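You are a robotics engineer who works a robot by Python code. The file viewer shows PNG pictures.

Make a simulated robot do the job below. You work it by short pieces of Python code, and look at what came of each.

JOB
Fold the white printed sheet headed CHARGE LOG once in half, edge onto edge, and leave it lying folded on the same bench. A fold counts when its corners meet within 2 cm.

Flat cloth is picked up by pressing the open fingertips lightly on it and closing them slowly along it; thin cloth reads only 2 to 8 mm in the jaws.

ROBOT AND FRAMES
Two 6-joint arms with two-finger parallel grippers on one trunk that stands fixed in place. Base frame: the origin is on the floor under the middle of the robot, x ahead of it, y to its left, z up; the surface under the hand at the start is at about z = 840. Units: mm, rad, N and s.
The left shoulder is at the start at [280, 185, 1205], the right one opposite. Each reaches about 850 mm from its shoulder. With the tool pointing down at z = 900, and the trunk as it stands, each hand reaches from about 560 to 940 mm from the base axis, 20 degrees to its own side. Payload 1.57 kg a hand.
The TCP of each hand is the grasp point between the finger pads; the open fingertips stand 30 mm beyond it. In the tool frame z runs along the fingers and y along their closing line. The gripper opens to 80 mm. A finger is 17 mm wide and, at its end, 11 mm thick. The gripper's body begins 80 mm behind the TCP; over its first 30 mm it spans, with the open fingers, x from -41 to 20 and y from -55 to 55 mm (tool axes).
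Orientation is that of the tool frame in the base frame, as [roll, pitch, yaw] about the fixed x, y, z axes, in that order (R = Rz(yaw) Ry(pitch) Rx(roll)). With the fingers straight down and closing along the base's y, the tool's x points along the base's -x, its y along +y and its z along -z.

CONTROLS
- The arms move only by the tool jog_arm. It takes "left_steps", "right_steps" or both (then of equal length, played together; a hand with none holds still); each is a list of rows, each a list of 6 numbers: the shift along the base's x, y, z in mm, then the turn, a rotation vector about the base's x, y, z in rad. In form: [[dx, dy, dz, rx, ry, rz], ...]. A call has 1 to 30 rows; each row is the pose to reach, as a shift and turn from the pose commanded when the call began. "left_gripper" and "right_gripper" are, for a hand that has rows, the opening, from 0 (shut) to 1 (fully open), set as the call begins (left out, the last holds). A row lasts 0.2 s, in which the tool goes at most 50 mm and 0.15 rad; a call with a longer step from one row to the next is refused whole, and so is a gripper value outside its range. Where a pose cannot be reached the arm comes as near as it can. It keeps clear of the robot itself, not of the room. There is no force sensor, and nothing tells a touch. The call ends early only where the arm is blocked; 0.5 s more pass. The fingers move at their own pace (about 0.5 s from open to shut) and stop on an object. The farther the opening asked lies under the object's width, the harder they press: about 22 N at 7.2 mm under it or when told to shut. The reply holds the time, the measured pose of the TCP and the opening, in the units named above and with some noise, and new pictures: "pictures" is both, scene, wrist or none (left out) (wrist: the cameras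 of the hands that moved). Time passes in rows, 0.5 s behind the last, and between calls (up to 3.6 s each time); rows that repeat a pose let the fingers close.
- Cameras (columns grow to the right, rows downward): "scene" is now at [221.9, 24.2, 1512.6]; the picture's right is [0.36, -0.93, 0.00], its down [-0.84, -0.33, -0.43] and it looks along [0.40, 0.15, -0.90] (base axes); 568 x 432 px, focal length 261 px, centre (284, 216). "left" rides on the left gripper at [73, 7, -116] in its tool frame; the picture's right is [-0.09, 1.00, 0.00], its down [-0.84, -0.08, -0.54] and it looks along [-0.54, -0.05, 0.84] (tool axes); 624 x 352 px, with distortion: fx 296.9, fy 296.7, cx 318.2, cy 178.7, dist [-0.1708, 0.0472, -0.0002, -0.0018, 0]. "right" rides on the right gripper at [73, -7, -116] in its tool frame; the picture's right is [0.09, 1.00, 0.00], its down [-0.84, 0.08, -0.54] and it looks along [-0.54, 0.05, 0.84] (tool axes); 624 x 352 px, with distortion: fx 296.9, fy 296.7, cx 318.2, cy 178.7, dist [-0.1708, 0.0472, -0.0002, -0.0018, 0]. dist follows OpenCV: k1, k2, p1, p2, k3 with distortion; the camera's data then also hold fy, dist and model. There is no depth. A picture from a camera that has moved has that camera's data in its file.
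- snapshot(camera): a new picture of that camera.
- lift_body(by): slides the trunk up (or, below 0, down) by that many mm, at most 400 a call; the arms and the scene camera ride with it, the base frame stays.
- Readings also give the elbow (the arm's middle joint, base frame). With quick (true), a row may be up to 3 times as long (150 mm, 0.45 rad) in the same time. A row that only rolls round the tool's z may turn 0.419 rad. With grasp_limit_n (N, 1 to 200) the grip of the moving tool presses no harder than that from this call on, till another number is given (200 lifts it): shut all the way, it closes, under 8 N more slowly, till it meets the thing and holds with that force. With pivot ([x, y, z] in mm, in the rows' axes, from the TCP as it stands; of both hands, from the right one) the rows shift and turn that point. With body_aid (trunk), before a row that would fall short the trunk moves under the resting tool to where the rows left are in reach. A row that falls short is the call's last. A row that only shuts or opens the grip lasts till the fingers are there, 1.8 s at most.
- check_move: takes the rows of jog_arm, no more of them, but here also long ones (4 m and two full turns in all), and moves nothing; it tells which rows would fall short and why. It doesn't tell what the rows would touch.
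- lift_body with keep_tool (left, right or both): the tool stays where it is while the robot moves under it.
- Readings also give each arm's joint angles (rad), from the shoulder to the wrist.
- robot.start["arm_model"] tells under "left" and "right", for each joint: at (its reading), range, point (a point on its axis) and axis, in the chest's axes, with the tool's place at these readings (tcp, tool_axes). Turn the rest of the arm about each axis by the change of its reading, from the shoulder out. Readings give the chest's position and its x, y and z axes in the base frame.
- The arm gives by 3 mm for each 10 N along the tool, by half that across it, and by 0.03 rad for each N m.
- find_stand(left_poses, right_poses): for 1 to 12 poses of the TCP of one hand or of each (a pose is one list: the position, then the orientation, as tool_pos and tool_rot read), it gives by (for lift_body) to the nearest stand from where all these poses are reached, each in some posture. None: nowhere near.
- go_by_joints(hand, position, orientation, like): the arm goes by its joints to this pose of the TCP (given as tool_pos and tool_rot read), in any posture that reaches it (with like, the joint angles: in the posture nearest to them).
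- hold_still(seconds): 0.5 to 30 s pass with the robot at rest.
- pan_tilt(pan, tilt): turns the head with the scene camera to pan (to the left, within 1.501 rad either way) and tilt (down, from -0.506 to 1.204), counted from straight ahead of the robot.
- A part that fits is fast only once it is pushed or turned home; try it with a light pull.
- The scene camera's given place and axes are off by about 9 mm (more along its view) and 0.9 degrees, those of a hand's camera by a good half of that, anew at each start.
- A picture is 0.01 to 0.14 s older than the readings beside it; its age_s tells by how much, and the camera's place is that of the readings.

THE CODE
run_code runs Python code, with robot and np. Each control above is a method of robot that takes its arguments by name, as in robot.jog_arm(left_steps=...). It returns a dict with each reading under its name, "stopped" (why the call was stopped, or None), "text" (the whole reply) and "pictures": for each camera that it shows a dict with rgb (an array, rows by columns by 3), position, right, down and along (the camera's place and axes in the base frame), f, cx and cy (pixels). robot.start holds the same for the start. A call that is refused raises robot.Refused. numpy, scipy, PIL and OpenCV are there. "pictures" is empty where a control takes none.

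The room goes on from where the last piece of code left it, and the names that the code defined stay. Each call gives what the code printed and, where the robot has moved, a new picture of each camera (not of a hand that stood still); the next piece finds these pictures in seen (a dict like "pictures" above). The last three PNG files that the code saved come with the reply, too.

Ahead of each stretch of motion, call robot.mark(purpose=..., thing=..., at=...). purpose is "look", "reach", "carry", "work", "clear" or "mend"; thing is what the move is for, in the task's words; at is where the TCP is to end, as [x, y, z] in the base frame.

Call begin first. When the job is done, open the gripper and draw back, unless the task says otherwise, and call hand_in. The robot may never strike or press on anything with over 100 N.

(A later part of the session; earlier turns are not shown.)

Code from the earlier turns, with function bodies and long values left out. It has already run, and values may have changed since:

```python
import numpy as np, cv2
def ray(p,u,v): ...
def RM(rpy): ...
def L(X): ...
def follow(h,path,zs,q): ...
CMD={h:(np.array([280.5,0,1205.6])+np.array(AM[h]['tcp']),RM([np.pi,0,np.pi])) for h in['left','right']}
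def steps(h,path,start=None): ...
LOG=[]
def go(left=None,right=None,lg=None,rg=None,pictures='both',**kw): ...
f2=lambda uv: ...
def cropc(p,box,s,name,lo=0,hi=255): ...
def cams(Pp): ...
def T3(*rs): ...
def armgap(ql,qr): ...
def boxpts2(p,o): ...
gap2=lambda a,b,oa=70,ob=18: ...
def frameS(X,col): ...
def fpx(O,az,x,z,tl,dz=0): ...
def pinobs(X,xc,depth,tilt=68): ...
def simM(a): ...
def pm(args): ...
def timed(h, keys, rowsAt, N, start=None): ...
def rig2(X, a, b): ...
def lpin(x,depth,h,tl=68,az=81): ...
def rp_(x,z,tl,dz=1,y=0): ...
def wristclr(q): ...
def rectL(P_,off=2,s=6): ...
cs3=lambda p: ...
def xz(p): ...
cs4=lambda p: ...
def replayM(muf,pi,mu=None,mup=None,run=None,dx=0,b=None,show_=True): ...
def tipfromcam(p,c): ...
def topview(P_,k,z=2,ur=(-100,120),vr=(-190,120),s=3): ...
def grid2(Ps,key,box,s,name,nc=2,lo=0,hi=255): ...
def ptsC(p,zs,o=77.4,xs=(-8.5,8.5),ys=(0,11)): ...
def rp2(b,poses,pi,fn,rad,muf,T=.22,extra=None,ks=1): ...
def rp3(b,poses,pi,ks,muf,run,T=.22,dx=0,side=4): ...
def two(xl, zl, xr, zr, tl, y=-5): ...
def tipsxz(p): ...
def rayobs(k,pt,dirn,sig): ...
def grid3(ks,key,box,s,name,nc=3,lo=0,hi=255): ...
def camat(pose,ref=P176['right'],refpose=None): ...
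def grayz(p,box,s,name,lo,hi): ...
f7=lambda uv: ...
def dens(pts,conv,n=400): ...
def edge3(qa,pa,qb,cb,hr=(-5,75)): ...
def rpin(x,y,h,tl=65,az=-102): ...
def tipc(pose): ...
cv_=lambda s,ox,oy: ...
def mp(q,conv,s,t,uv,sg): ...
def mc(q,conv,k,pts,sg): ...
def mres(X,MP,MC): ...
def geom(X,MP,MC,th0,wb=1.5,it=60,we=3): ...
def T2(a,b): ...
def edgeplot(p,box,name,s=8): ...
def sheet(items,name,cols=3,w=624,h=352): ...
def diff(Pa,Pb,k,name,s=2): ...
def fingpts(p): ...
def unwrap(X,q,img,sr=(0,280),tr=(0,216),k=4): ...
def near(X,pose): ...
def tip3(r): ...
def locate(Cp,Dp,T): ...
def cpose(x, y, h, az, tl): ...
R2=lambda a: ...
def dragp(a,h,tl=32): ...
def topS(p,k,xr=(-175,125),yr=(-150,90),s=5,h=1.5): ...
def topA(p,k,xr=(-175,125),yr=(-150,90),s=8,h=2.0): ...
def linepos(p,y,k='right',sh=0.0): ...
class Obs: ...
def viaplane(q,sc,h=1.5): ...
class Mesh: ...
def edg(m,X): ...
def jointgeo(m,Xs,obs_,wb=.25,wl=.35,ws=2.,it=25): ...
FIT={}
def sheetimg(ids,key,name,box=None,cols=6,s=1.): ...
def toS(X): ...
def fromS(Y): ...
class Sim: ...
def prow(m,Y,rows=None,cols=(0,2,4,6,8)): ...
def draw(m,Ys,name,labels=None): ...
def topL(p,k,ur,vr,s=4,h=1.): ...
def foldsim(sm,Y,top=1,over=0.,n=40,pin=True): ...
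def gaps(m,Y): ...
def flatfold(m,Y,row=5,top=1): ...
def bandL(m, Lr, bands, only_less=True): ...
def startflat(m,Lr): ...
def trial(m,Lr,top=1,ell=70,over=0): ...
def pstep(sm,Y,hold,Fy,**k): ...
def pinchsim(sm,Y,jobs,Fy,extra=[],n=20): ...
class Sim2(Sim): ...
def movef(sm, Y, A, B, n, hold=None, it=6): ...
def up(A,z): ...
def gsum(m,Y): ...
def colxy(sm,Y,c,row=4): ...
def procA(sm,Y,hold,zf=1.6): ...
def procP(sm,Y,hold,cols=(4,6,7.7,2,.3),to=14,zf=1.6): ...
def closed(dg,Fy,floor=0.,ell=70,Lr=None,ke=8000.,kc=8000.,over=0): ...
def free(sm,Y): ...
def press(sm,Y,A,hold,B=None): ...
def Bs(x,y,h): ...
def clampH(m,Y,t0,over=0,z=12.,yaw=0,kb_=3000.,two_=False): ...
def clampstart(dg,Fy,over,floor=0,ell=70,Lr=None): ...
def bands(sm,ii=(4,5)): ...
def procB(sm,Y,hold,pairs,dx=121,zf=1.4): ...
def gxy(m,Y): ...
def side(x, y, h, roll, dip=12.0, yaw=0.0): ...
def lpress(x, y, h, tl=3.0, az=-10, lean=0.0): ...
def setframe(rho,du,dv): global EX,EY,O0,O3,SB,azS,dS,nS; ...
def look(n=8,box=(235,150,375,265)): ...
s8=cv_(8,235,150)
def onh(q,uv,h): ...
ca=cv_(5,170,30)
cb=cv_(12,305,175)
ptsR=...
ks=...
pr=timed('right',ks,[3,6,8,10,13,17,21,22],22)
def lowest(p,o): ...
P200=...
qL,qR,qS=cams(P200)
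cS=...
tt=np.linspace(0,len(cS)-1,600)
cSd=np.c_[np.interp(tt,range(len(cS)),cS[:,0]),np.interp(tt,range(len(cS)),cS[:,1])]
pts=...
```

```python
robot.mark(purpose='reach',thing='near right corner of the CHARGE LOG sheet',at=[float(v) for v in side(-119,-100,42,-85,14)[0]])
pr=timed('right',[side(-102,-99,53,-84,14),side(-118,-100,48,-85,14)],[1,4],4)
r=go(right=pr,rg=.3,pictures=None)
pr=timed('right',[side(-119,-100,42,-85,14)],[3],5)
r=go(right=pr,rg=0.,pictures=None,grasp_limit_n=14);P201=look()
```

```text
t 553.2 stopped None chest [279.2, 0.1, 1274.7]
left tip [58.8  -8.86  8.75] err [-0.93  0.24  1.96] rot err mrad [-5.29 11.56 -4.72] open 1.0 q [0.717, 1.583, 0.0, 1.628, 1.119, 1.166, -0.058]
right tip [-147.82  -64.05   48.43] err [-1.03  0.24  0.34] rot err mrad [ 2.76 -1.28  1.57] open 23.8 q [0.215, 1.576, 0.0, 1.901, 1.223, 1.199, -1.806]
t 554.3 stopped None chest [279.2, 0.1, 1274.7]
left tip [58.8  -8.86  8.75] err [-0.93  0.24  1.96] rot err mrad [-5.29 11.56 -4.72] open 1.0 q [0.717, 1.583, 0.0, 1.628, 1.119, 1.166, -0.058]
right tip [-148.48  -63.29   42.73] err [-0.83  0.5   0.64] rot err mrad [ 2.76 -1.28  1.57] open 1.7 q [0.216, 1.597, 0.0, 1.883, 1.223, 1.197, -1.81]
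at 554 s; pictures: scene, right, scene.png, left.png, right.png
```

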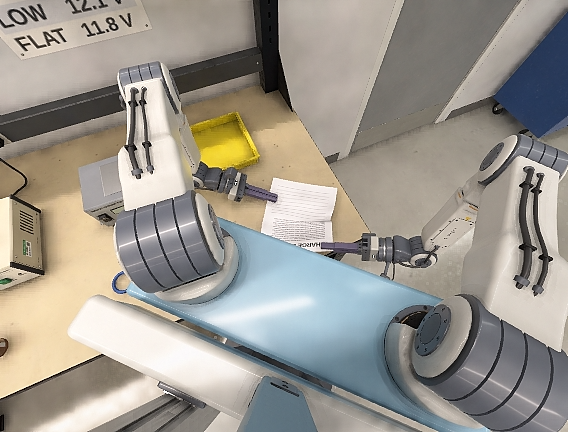

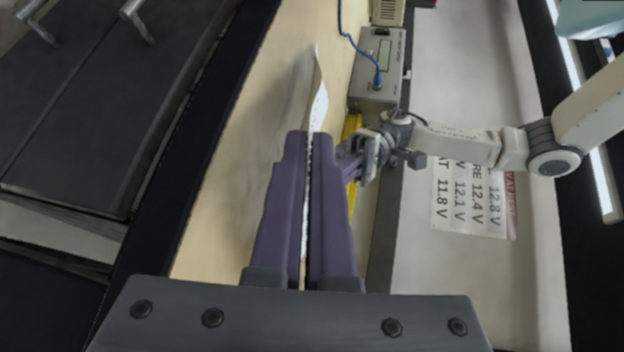

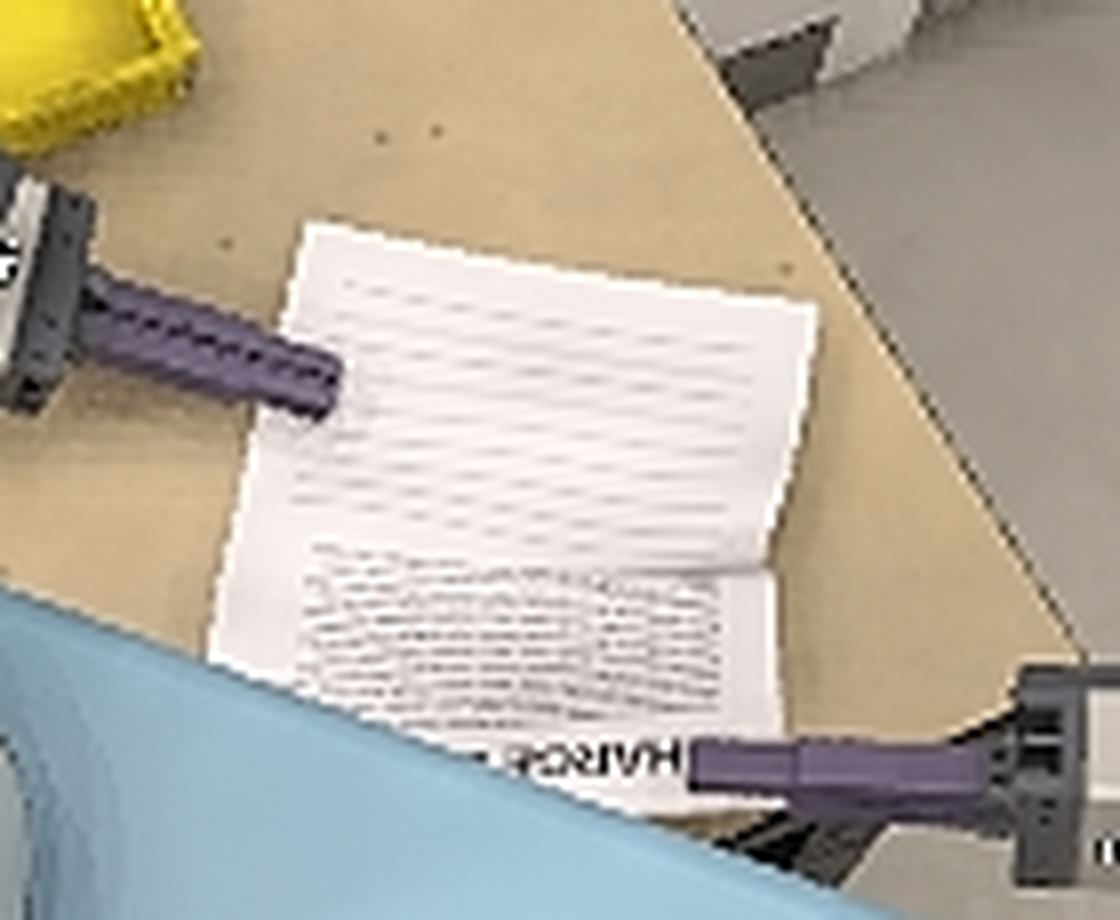

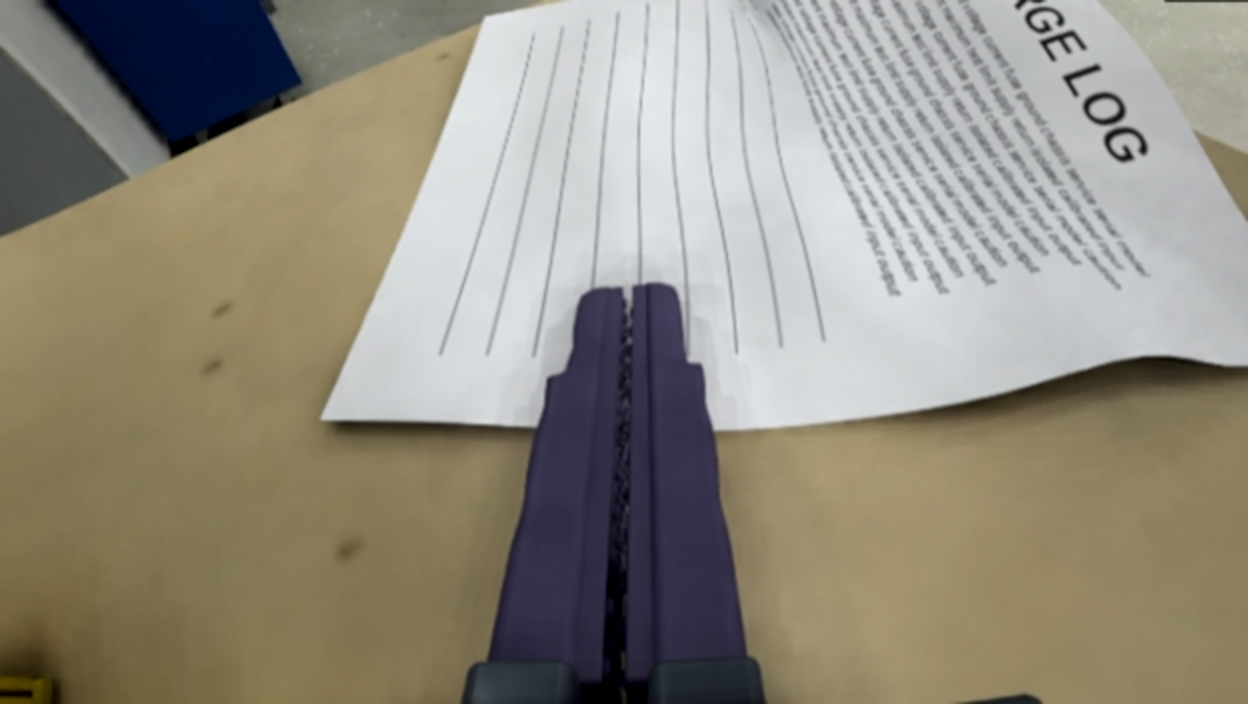

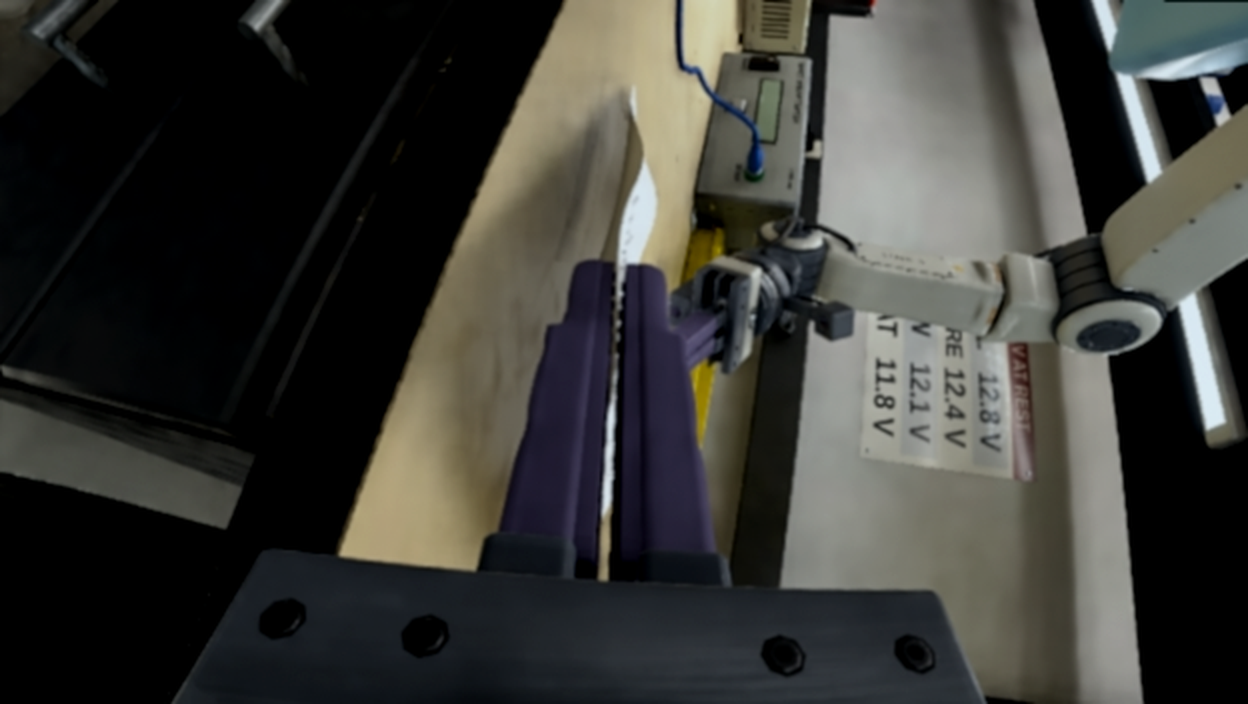

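```python
qL,qR,qS=cams(P201);rr=LOG[-1];Tt=np.array(rr['right_tool_pos']);Rt=RM(rr['right_tool_rot'])
def intool(q,uv,Tt,Rt):
    o,d=ray(q,*uv);t=-((o-Tt)@Rt[:,1])/(d@Rt[:,1]);return np.round(Rt.T@(o+t*d-Tt),1)
cropc(P201['scene'],(305,225,355,262),20,'a.png',60,255)
print([intool(qS,s8(p),Tt,Rt) for p in ((785,808),(700,814),(640,818),(785,742),(780,680))])
for dg in (0,1):
    m,Xs,Lr=FIT[dg];sm=Sim2(m,Lr,70,ke=1500.).setup(1e9);sm.top=0;Y=sm.relax(startflat(m,Lr),None,n=40,visc=.05);wp=m.lin(78,24);pin=[(wp,np.r_[(wp@Y)[:2],1],300.)]
    w1,w2=m.lin(265,180),m.lin(265,207);o=[];x0=(w1@Y)[0];y0=(w1@Y)[1];sm.top=1
    for k in range(2,25):
        a=np.pi*k/24;p=np.array([(x0+97)/2+(x0-97)/2*np.cos(a),y0,6+6*k/24+(98-10*k/24)*np.sin(a)]);hold=pin+[(w1,p,30.),(w2,p+[0,-26,6],30.)]
        Y=sm.relax(Y,hold,n=8,visc=.02)
        if k%3==0:
            tg=(m.lin(275,193)-m.lin(255,193))@Y;G=Y.reshape(11,9,3);print(dg,k,np.round(p),'roll',round(np.degrees(np.arctan2(tg[0],tg[2]))),'F',np.round(30*(2*p+[0,-26,6]-w1@Y-w2@Y)),'D',np.round(G[10,0]),'A',np.round(G[0,0]),'B',np.round(G[0,8]))
```

```text
[array([11.3, -0. , -4.1]), array([15.4,  0. , 24.9]), array([18.2,  0. , 45.6]), array([-13.8,   0. ,  -2.6]), array([-38.1,  -0. ,   0.7])]
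0 3 [-124.  -99.   44.] roll -89 F [38.  9.  3.] D [-154.   73.    1.] A [115.  73.   1.] B [ 103. -144.    1.]
0 6 [-99. -99.  75.] roll -73 F [ 90.  48. -48.] D [-153.   63.   16.] A [115.  73.   1.] B [ 105. -143.    1.]
0 9 [-62. -99.  95.] roll -34 F [ 58.   1. -88.] D [-137.   64.   70.] A [115.  74.   1.] B [ 106. -143.    1.]
0 12 [-18. -99. 102.] roll 10 F [ 11. -25. -40.] D [-75.  71. 121.] A [115.  74.   1.] B [ 106. -143.    1.]
0 15 [ 26. -99.  95.] roll 43 F [ 12. -14.   9.] D [ 14.  79. 122.] A [115.  74.   1.] B [ 107. -143.    1.]
0 18 [ 63. -99.  74.] roll 67 F [10.  7.  9.] D [80. 80. 58.] A [115.  74.   1.] B [ 108. -142.    1.]
0 21 [ 88. -99.  45.] roll 90 F [12. 22.  8.] D [95. 76.  3.] A [115.  75.   1.] B [ 108. -142.    1.]
0 24 [ 97. -99.  12.] roll 108 F [22. 31. -2.] D [102.  81.   1.] A [115.  75.   1.] B [ 110. -142.    1.]
1 3 [-125. -100.   44.] roll -61 F [ -6. -36.  23.] D [-159.   69.    1.] A [111.  76.   1.] B [ 103. -140.    7.]
1 6 [-100. -100.   75.] roll -37 F [  3. -39.  34.] D [-150.   68.   45.] A [110.  79.   1.] B [ 110. -137.   11.]
1 9 [ -63. -100.   95.] roll -9 F [ 18. -44.  21.] D [-109.   76.   94.] A [110.  80.   1.] B [ 113. -136.   11.]
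1 12 [ -19. -100.  102.] roll 21 F [ 23. -56.  14.] D [-53.  78. 120.] A [109.  81.   1.] B [ 116. -135.   10.]
1 15 [  26. -100.   95.] roll 52 F [ 18. -45.   5.] D [ 14.  80. 117.] A [109.  81.   1.] B [ 116. -135.    7.]
1 18 [  63. -100.   74.] roll 78 F [ 17. -46.   3.] D [70. 81. 83.] A [109.  82.   1.] B [ 117. -135.    7.]
1 21 [  88. -100.   45.] roll 97 F [ 13. -40.   5.] D [98. 80. 37.] A [109.  82.   1.] B [ 117. -135.    7.]
1 24 [  97. -100.   12.] roll 115 F [ 15. -46. -12.] D [108.  80.   9.] A [109.  82.   1.] B [ 117. -135.    6.]
at 554 s; pictures: a.png
```

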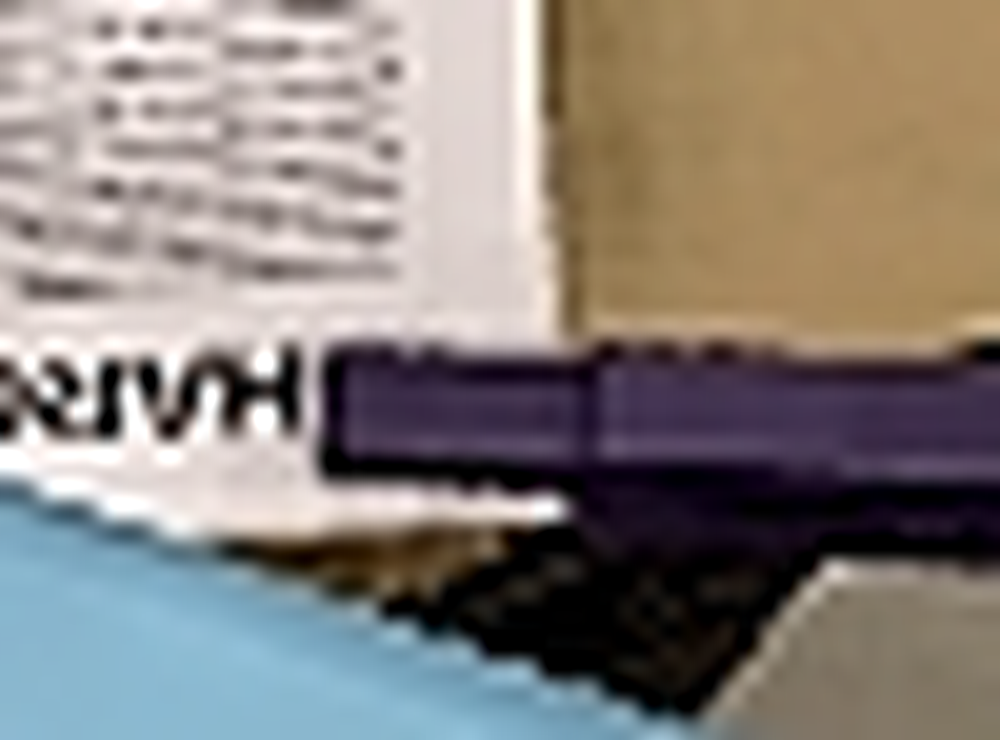

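```python
ks=[side(-114,-100,55,-72,12,0),side(-98,-100,73,-53,10,0),side(-62,-100,92,-20,6,0),side(-18,-100,99,14,5,-1),side(26,-101,93,46,7,-2),side(54,-102,78,65,9,-3),side(58,-102,75,68,9.5,-3)]
pr=timed('right',ks,[3,6,11,16,21,24,25],25);print(steps('right',pr));qr=np.array(LOG[-1]['right_joint angles']);print([np.round(q,2).tolist() for q,e in follow('right',pr,1274.7,qr)[::6]])
if steps('right',pr)[1]<.149:
    robot.mark(purpose='work',thing='CHARGE LOG sheet: fold the near edge over to the far edge',at=[float(v) for v in pr[-1][0]])
    r=go(right=pr,pictures=None);P202=look()
```

```text
(np.float64(11.914338561253365), 0.12021708611080244)
[[0.22, 1.59, 0.0, 1.88, 1.22, 1.21, -1.74], [0.19, 1.54, 0.0, 1.86, 1.2, 1.31, -1.05], [0.14, 1.53, 0.0, 1.71, 1.21, 1.44, -0.21], [0.08, 1.54, 0.0, 1.52, 1.22, 1.5, 0.67], [0.04, 1.61, 0.0, 1.24, 1.21, 1.5, 1.46]]
t 559.8 stopped None chest [279.2, 0.1, 1274.7]
left tip [58.73 -8.93  8.75] err [-1.    0.17  1.96] rot err mrad [-5.29 11.56 -4.72] open 1.0 q [0.717, 1.583, 0.0, 1.628, 1.119, 1.166, -0.058]
right tip [   3.96 -155.59   75.67] err [-0.85 -1.42  0.85] rot err mrad [-7.07 -0.84 -5.34] open 1.7 q [0.045, 1.604, 0.0, 1.248, 1.213, 1.496, 1.457]
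at 560 s; pictures: scene, right, scene.png, left.png, right.png
```

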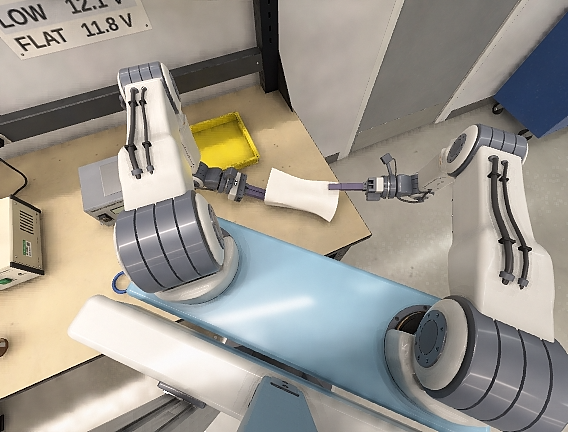

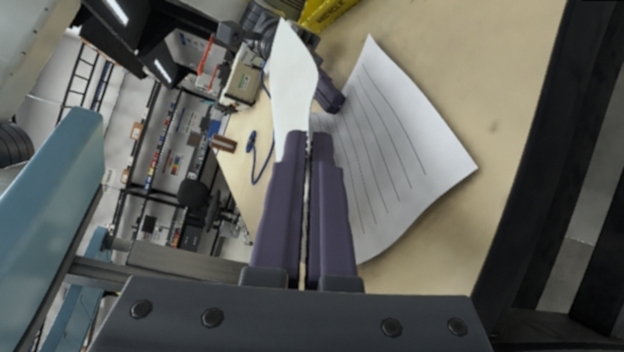

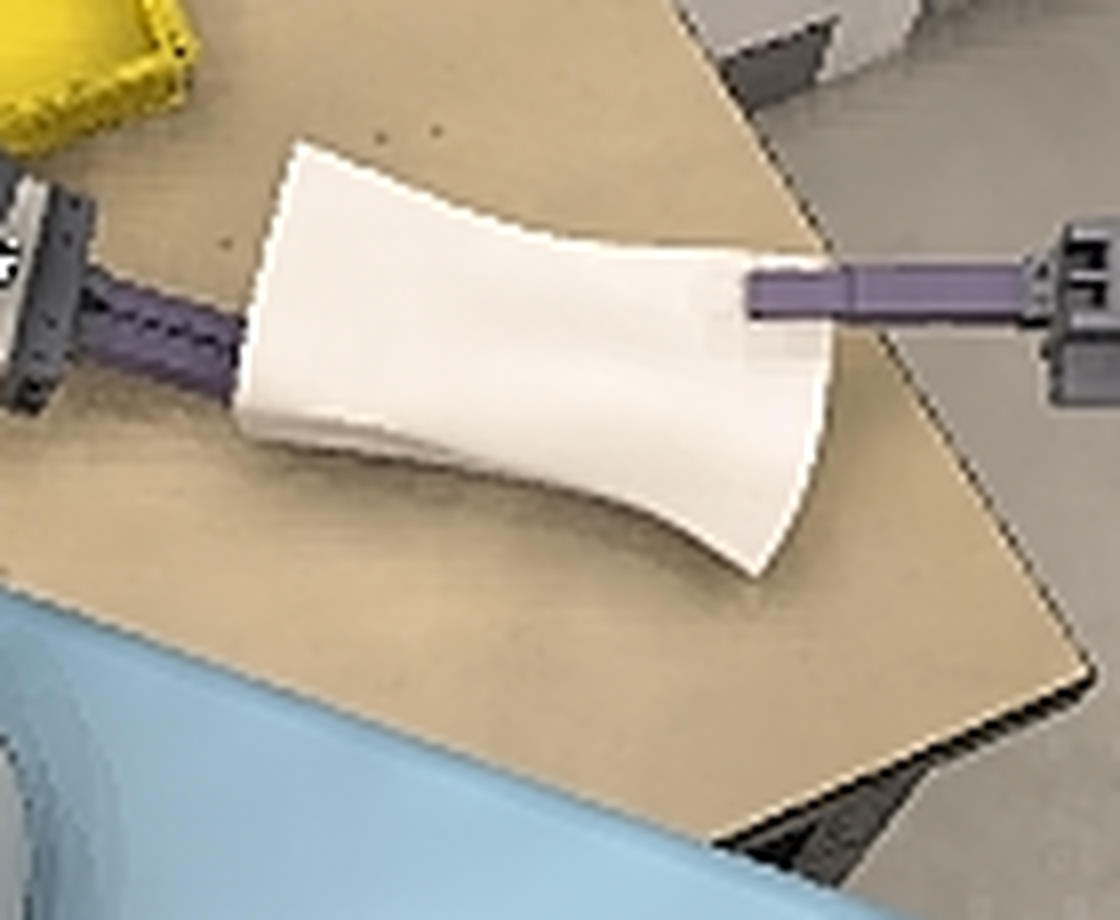

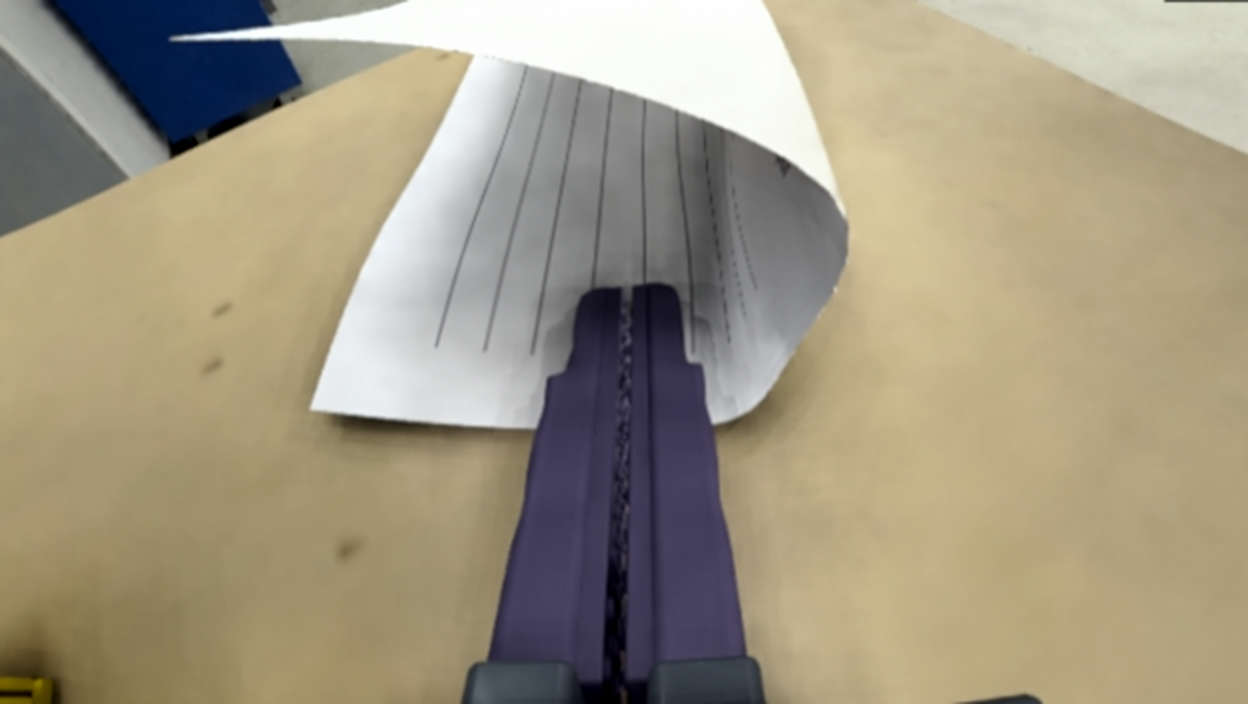

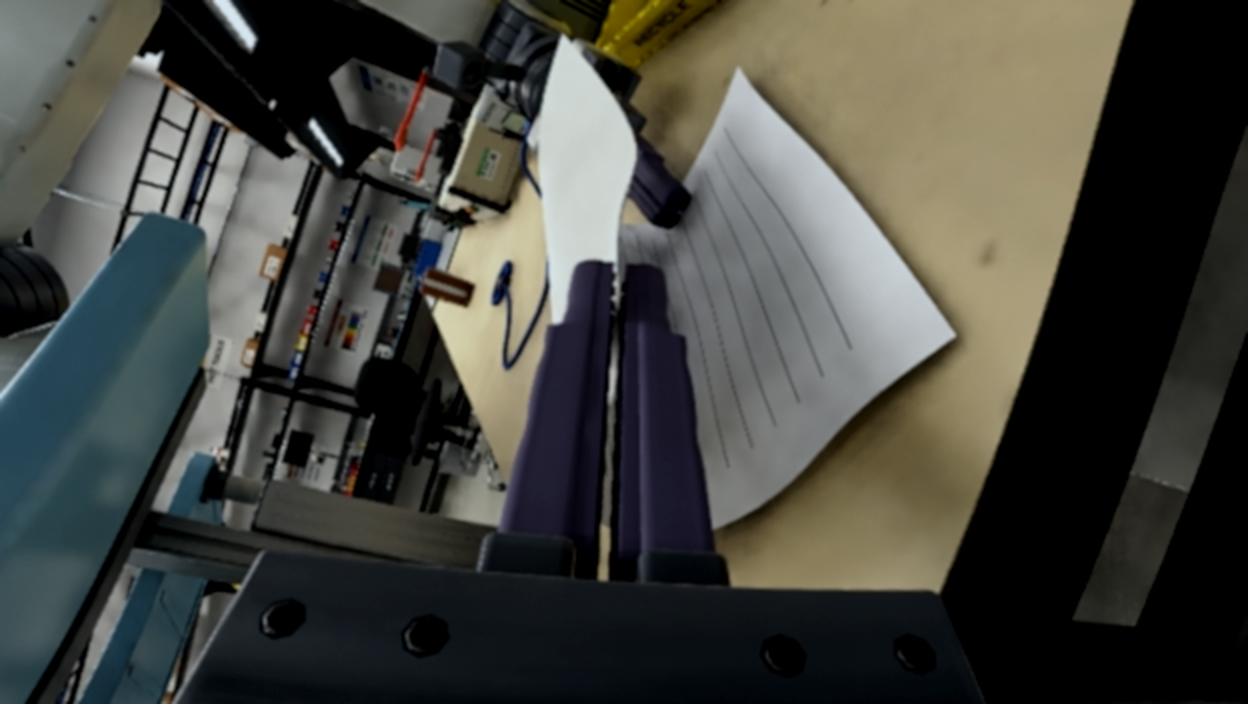

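```python
qL,qR,qS=cams(P202)
print('A',T2((qL,f2((310,409))),(qR,f2((739,66)))))
print('D',T2((qL,f2((168,39))),(qR,f2((563,34)))),T2((qL,f2((168,39))),(qS,s8((301,141)))))
print('B',[onh(qR,f2((957,337)),h) for h in (1,5,10,15)])
Aw=T3((qL,f2((310,409))),(qR,f2((739,66))))[0];print([np.linalg.norm(xz(Aw)-onh(qR,f2((957,337)),h)) for h in (1,5,10,15)])
rr=LOG[-1];Tt=np.array(rr['right_tool_pos']);Rt=RM(rr['right_tool_rot']);print([intool(qS,s8(p),Tt,Rt) for p in ((833,258),(750,250),(660,245),(834,330),(830,385))])
print('bench right edge',[onh(qR,f2(p),0) for p in ((1132,5),(1070,200),(1000,440),(942,590))])
```

```text
A ([112.9, 73.8, 10.8], 0.5)
D ([85.7, 70.7, 99.6], 0.7) ([86.7, 69.4, 98.8], 0.3)
B [array([  99. , -138.8,    1. ]), array([ 100., -142.,    5.]), array([ 101.3, -146. ,   10. ]), array([ 102.6, -150. ,   15. ])]
[np.float64(213.2791832317444), np.float64(216.26301116927047), np.float64(220.10733745152615), np.float64(224.07625934043082)]
[array([13.9,  0. , -0.9]), array([17.3, -0. , 29.6]), array([19.6, -0. , 63.1]), array([-13.1,   0. ,  -1.6]), array([-33.6,   0. ,  -0.4])]
bench right edge [array([ 188.3, -109.1,    0. ]), array([ 142.4, -135.3,    0. ]), array([  91.2, -168.8,    0. ]), array([  58.7, -189.1,    0. ])]
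at 560 s; pictures: none, as the robot has not moved
```

```python
ks=[side(72,-105,58,79,11,-3),side(83,-108,35,88,12.5,-3),side(86.5,-109.5,19,91,13,-3),side(86.5,-109.5,15,91,13,-3)]
pr=timed('right',ks,[3,6,9,11],11);print(steps('right',pr),[round(lowest(p,1.7),1) for p in pr]);qr=np.array(LOG[-1]['right_joint angles']);print([np.round(q,2).tolist() for q,e in follow('right',pr,1274.7,qr)[-1:]])
X_=np.array([L(x) for x in boxpts2(pr[-1],1.7)]);lo=X_[X_[:,2]<3];print('low parts, nearest to bench edge',lo[:,1].max())
robot.mark(purpose='work',thing='CHARGE LOG sheet: lay the near corner on the far corner',at=[float(v) for v in pr[-1][0]])
r=go(right=pr,pictures=None);P203=look()
```

```text
(np.float64(8.949745563524013), 0.06856938809088287) [np.float64(55.8), np.float64(50.5), np.float64(44.7), np.float64(37.7), np.float64(30.0), np.float64(23.1), np.float64(17.0), np.float64(11.4), np.float64(7.3), np.float64(4.8), np.float64(3.3)]
[[0.04, 1.83, 0.0, 0.83, 1.19, 1.51, 2.04]]
low parts, nearest to bench edge -260.21304070827915
t 562.6 stopped None chest [279.2, 0.1, 1274.8]
left tip [58.65 -9.54  8.78] err [-1.12 -0.4   1.96] rot err mrad [-6.36 11.7  -2.8 ] open 1.0 q [0.716, 1.583, 0.0, 1.627, 1.121, 1.168, -0.058]
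right tip [  25.31 -174.32   15.14] err [-0.35  0.52  0.15] rot err mrad [-0.25  0.12 -2.36] open 1.7 q [0.035, 1.829, 0.0, 0.841, 1.19, 1.508, 2.035]
at 563 s; pictures: scene, right, scene.png, left.png, right.png
```

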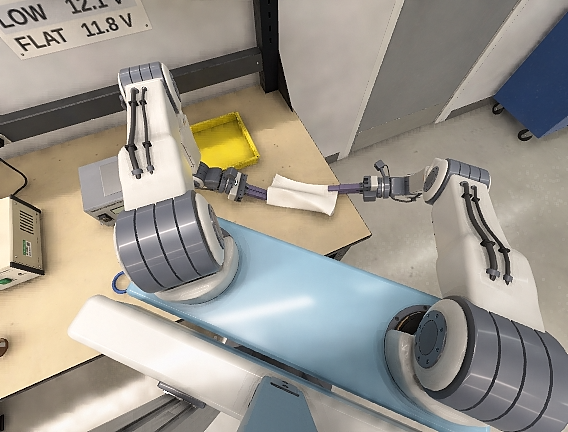

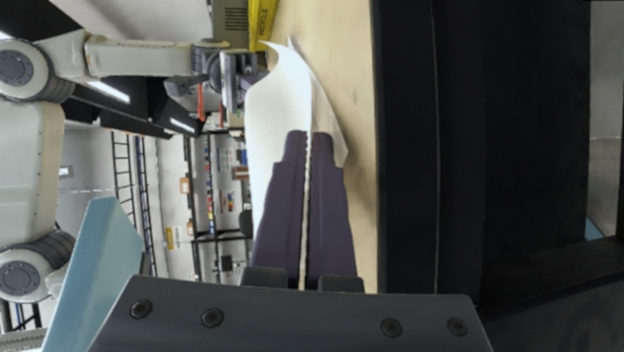

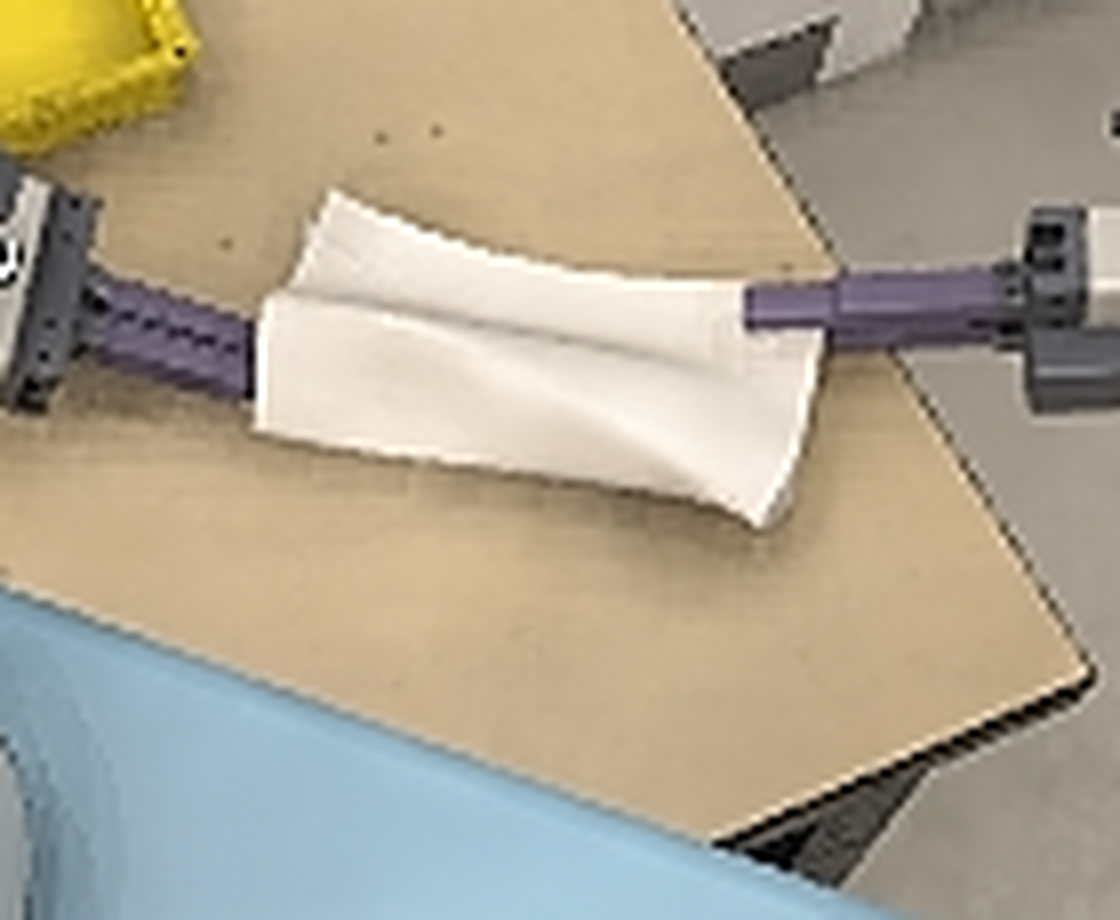

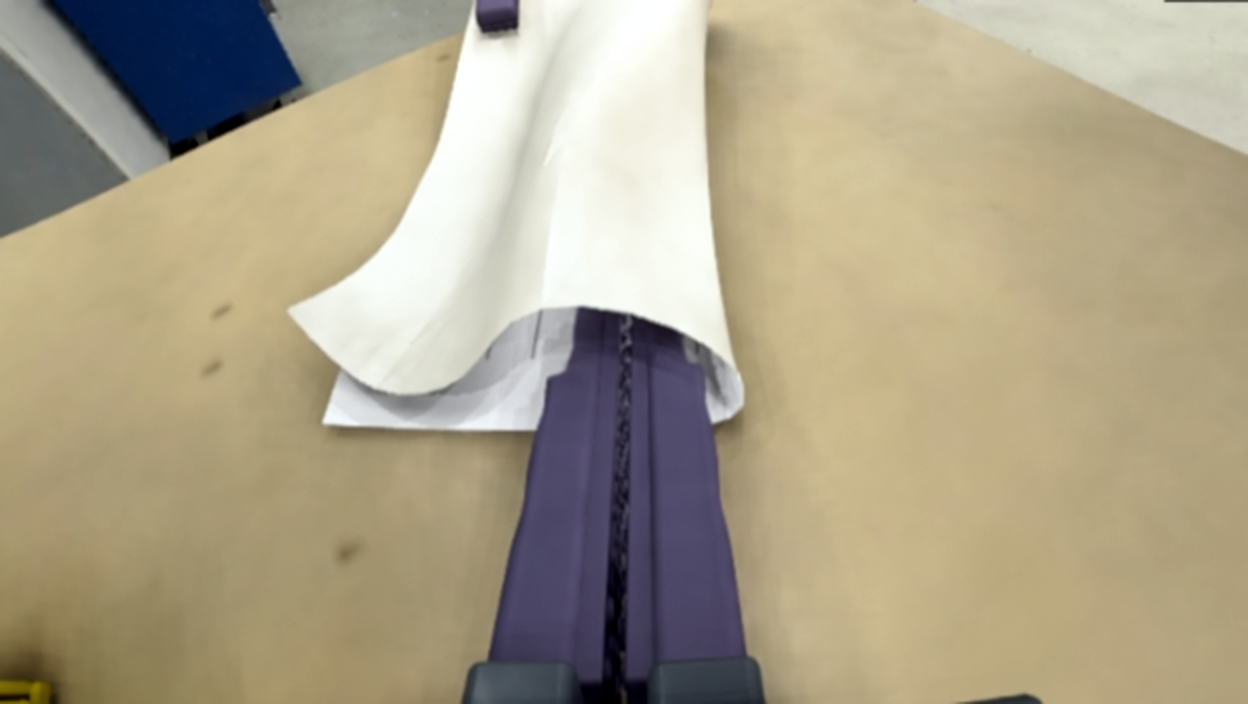

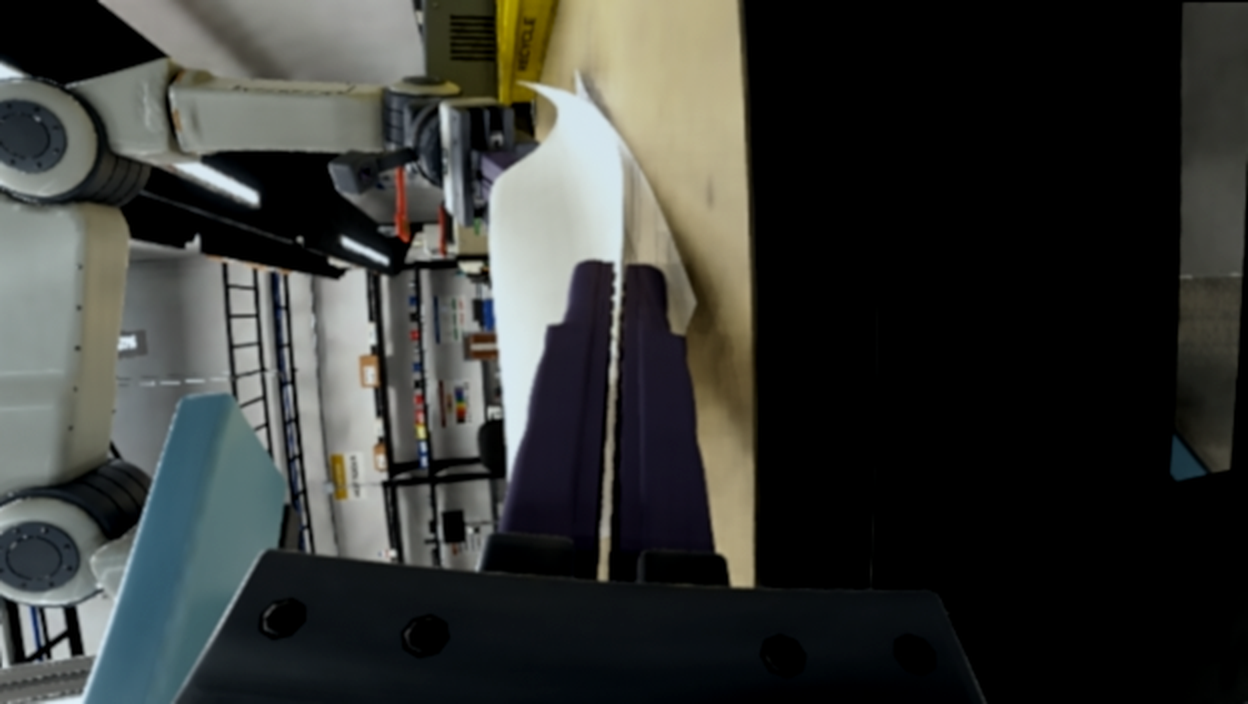

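```python
qL,qR,qS=cams(P203)
print('A',T2((qL,f2((323,425))),(qR,f2((577,70)))))
print('D',T2((qL,f2((288,311))),(qR,f2((516,83)))),T2((qL,f2((288,311))),(qS,s8((333,187)))))
Aw=xz(T3((qL,f2((323,425))),(qR,f2((577,70))))[0]);print('B',[(onh(qR,f2((697,303)),h),round(np.linalg.norm(Aw-onh(qR,f2((697,303)),h)))) for h in (0,1,3,5)])
rr=LOG[-1];Tt=np.array(rr['right_tool_pos']);Rt=RM(rr['right_tool_rot']);print('C',xz(L(Tt+Rt@[13,0,-2])))
def dens(c,n=600): c=np.array(c);tt=np.linspace(0,len(c)-1,n);return np.c_[np.interp(tt,range(len(c)),c[:,0]),np.interp(tt,range(len(c)),c[:,1])]
pts=[(350,372),(410,394),(460,378),(500,335),(545,310),(590,306),(650,318),(700,341),(735,372),(744,395),(735,418)]
cS=dens([s8(p) for p in ((333,187),(312,240),(292,290),(262,300),(257,360),(254,428),(270,432))])
for p,o in zip(pts,edge3(qL,[f2(p) for p in pts],qS,cS)): print('left edge',p,o)
pts=[(727,330),(716,260),(708,180),(705,100),(706,40),(710,3)];cS=dens([s8(p) for p in ((254,430),(400,455),(520,475),(640,492),(720,512),(765,528))])
for p,o in zip(pts,edge3(qL,[f2(p) for p in pts],qS,cS)): print('nose',p,o)
pts=[(350,275),(395,230),(425,170),(448,110),(462,45)];cS=dens([s8(p) for p in ((333,187),(420,222),(520,255),(620,277),(745,282))])
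for p,o in zip(pts,edge3(qL,[f2(p) for p in pts],qS,cS)): print('top edge',p,o)
print([onh(qS,s8((765,528)),h) for h in (10,20,30)])
cropc(P203['scene'],(260,165,350,225),13,'a.png',140,255)
```

```text
A ([113.1, 73.9, 3.7], 0.4)
D ([107.6, 62.6, 35.6], 0.5) ([109.4, 61.8, 35.1], 1.5)
B [(array([  91.7, -127.7,    0. ]), 203), (array([  93.2, -130.1,    1. ]), 205), (array([  96.1, -134.9,    3. ]), 209), (array([  99.1, -139.7,    5. ]), 214)]
C [ 100.6 -139.8   22.1]
left edge (350, 372) [[98.6, 68.3, 18.2]]
left edge (410, 394) [[84.6, 72.1, 12.8]]
left edge (460, 378) [[69.2, 73.7, 20.2]]
left edge (500, 335) [[54.0, 77.8, 39.2]]
left edge (545, 310) [[43.3, 79.9, 47.8]]
left edge (590, 306) [[35.6, 79.2, 47.0]]
left edge (650, 318) [[25.5, 78.8, 42.0]]
left edge (700, 341) [[16.5, 78.2, 33.2]]
left edge (735, 372) [[8.2, 72.3, 12.7], [9.3, 78.3, 21.8]]
left edge (744, 395) [[7.1, 79.2, 14.0]]
left edge (735, 418) [[9.0, 81.3, 7.8]]
nose (727, 330) [[8.3, 57.8, 9.8], [8.4, 58.2, 10.2]]
nose (716, 260) [[8.3, 31.9, 7.8], [8.3, 32.4, 8.2]]
nose (708, 180) [[6.9, -3.3, 7.5]]
nose (705, 100) [[3.7, -43.6, 11.5]]
nose (706, 40) [[-0.3, -77.6, 17.5]]
nose (710, 3) [[-5.6, -111.3, 18.0]]
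top edge (350, 275) [[117.2, 23.5, 7.0]]
top edge (395, 230) []
top edge (425, 170) []
top edge (448, 110) [[100.1, -58.4, 10.2]]
top edge (462, 45) [[98.1, -93.6, 19.5], [97.2, -90.7, 20.8], [96.7, -89.0, 21.5], [96.1, -87.3, 22.2], [95.8, -86.1, 22.7], [95.2, -84.4, 23.5], [94.9, -83.3, 24.0], [94.3, -81.5, 24.7], [93.8, -79.8, 25.5], [83.2, -46.7, 40.0]]
[array([  -4.7, -125. ,   10. ]), array([  -9.6, -123.6,   20. ]), array([ -14.5, -122.2,   30. ])]
at 563 s; pictures: a.png
```

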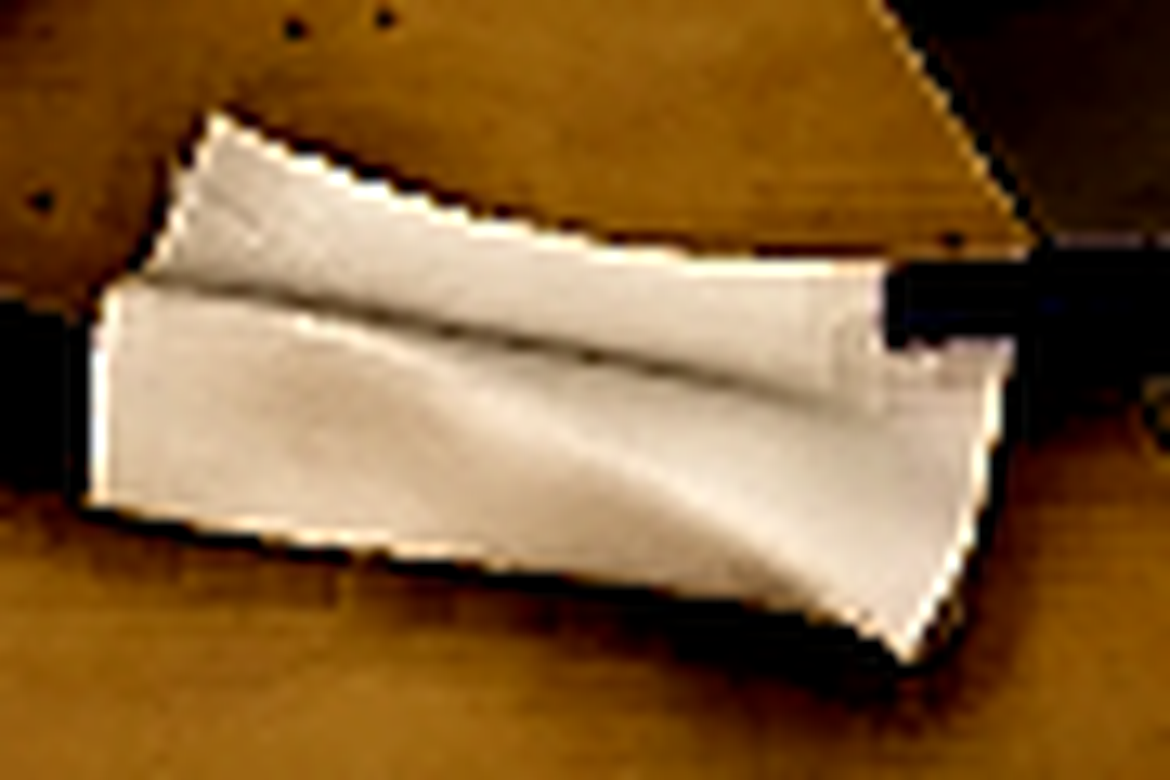

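```python
def clampAt(m,p,k=300.):
    T,R=p;out=[]
    for xt in (-7,7):
        for zt in (2,27):
            a=np.radians(6);dx,dz=xt-13,zt+2;s_=279.4+dx*np.cos(a)-dz*np.sin(a);t_=215.9-(dz*np.cos(a)+dx*np.sin(a))
            out.append((m.lin(min(s_,279.3),min(t_,215.8)),toS(L(T+R@[xt,0,zt])[None])[0],k))
    return out
kA=[side(-114,-100,55,-72,12,0),side(-98,-100,73,-53,10,0),side(-62,-100,92,-20,6,0),side(-18,-100,99,14,5,-1),side(26,-101,93,46,7,-2),side(54,-102,78,65,9,-3),side(58,-102,75,68,9.5,-3)]
pA=timed('right',kA,[3,6,11,16,21,24,25],25,side(-119,-100,42,-85,14))
pB=timed('right',[side(72,-105,58,79,11,-3),side(83,-108,35,88,12.5,-3),side(86.5,-109.5,19,91,13,-3),side(86.5,-109.5,15,91,13,-3)],[3,6,9,11],11,pA[-1])
def replay(sm):
    m=sm.m;sm.top=0;Y=startflat(m,sm.Lr);Y[:,1]-=5;wp=m.lin(78,23);pin=[(wp,np.array([33,52,1.]),300.)];Y=sm.relax(Y,pin,n=30,visc=.05)
    Y=sm.relax(Y,pin+clampAt(m,side(-119,-100,42,-85,14),3.),n=30,visc=.05);sm.top=1;out=[]
    for path in (pA,pB):
        for p in path:
            for _ in range(3): Y=sm.step(Y,pin+clampAt(m,p),visc=.02)
        Y=sm.relax(Y,pin+clampAt(m,p),n=30,visc=.02);out.append(Y)
    return out
outs=[]
for dg in (0,1):
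    m,Xs,Lr=FIT[dg];sm=Sim2(m,Lr,70,ke=1500.).setup(1e9);o=replay(sm);outs+=o
    for Y in o: G=Y.reshape(11,9,3);print(dg,'D',np.round(G[10,0]),'A',np.round(G[0,0]),'B',np.round(G[0,8]))
draw(m,outs,'a.png')
```

```text
0 D [67. 83. 60.] A [111.  70.   9.] B [ 101. -147.    1.]
0 D [104.  75.  11.] A [111.  71.   3.] B [ 103. -146.    1.]
1 D [58. 83. 86.] A [111.  72.   1.] B [ 106. -144.    7.]
1 D [109.  74.   8.] A [111.  72.   1.] B [ 105. -145.    7.]
at 563 s; pictures: a.png
```

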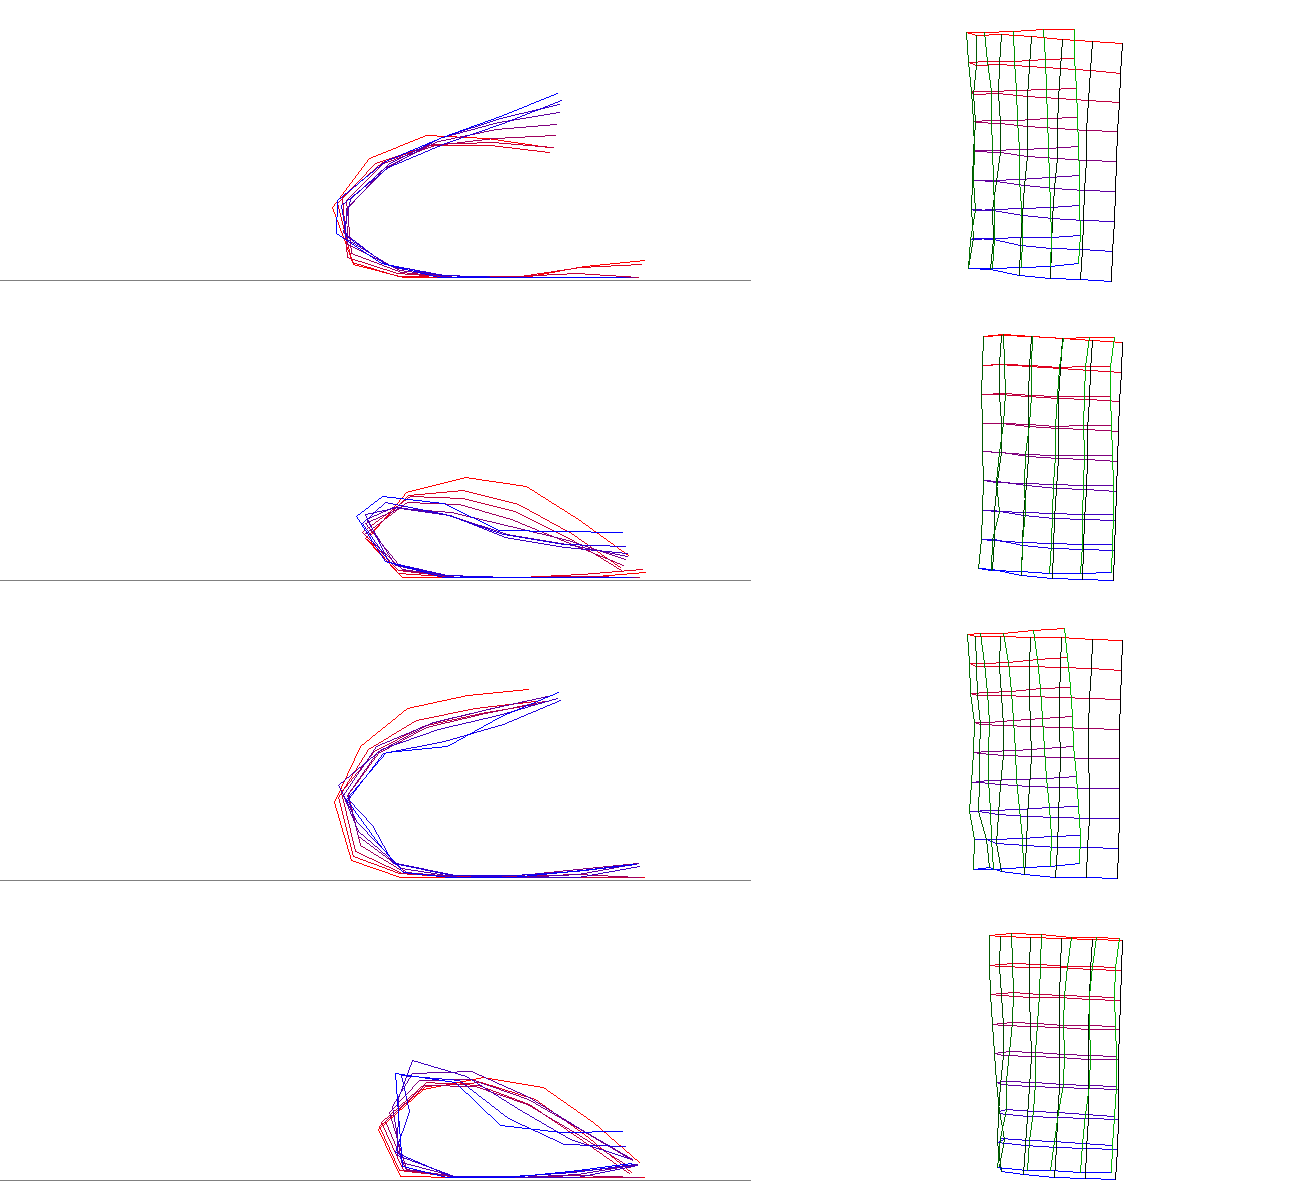

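```python
pr=timed('right',[side(86.5,-109.5,11.8,91,13,-3),side(86.5,-109.5,9.6,91,13,-3)],[2,4],4)
robot.mark(purpose='work',thing='CHARGE LOG sheet: hold the right corners together on the bench',at=[float(v) for v in pr[-1][0]])
r=go(right=pr,pictures=None)
ks=[lpin(33,24,10,68,61),lpin(33,2,17,68,61),lpin(33,-28,34,64,59),lpin(30,-38,80,48,38),lpress(22,40,96,26,5),lpress(15,-18,80,16,-26),lpress(14,-24,78,15,-30)]
pl=timed('left',ks,[1,3,5,10,16,21,22],22);print(steps('left',pl));ql=np.array(LOG[-1]['left_joint angles']);Q_=follow('left',pl,1274.7,ql);print([np.round(q,2).tolist() for q,e in Q_[::3]],max(e for q,e in Q_))
print('gap',min(gap2(p,CMD['right'],80,2) for p in pl),min(armgap(q,LOG[-1]['right_joint angles']) for q,e in Q_))
```

```text
t 563.6 stopped None chest [279.0, 0.1, 1274.9]
left tip [58.61 -9.48  8.75] err [-1.19 -0.34  1.96] rot err mrad [-5.82 10.58 -1.93] open 1.0 q [0.716, 1.583, 0.0, 1.627, 1.121, 1.168, -0.058]
right tip [  24.86 -172.94   12.13] err [-0.74  1.85  2.45] rot err mrad [ 1.5  -3.03  0.59] open 1.7 q [0.035, 1.848, 0.0, 0.812, 1.19, 1.517, 2.044]
(np.float64(20.022112497782196), 0.12288477530657937)
[[0.73, 1.57, 0.0, 1.64, 1.12, 1.16, -0.07], [0.81, 1.52, 0.0, 1.63, 0.99, 1.16, -0.0], [0.77, 1.34, 0.0, 1.73, 0.87, 1.06, 0.06], [0.65, 1.17, 0.0, 1.78, 0.67, 0.98, 0.16], [0.43, 1.03, 0.0, 1.89, 0.56, 0.81, 0.2], [0.17, 0.94, 0.0, 1.97, 0.47, 0.65, 0.24], [-0.04, 0.93, 0.0, 1.98, 0.34, 0.55, 0.22], [-0.17, 0.94, 0.0, 1.99, 0.23, 0.47, 0.19]] 5.231841652960385e-13
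gap 82.17843393030807 312.0418111771634
at 564 s; pictures: scene
```

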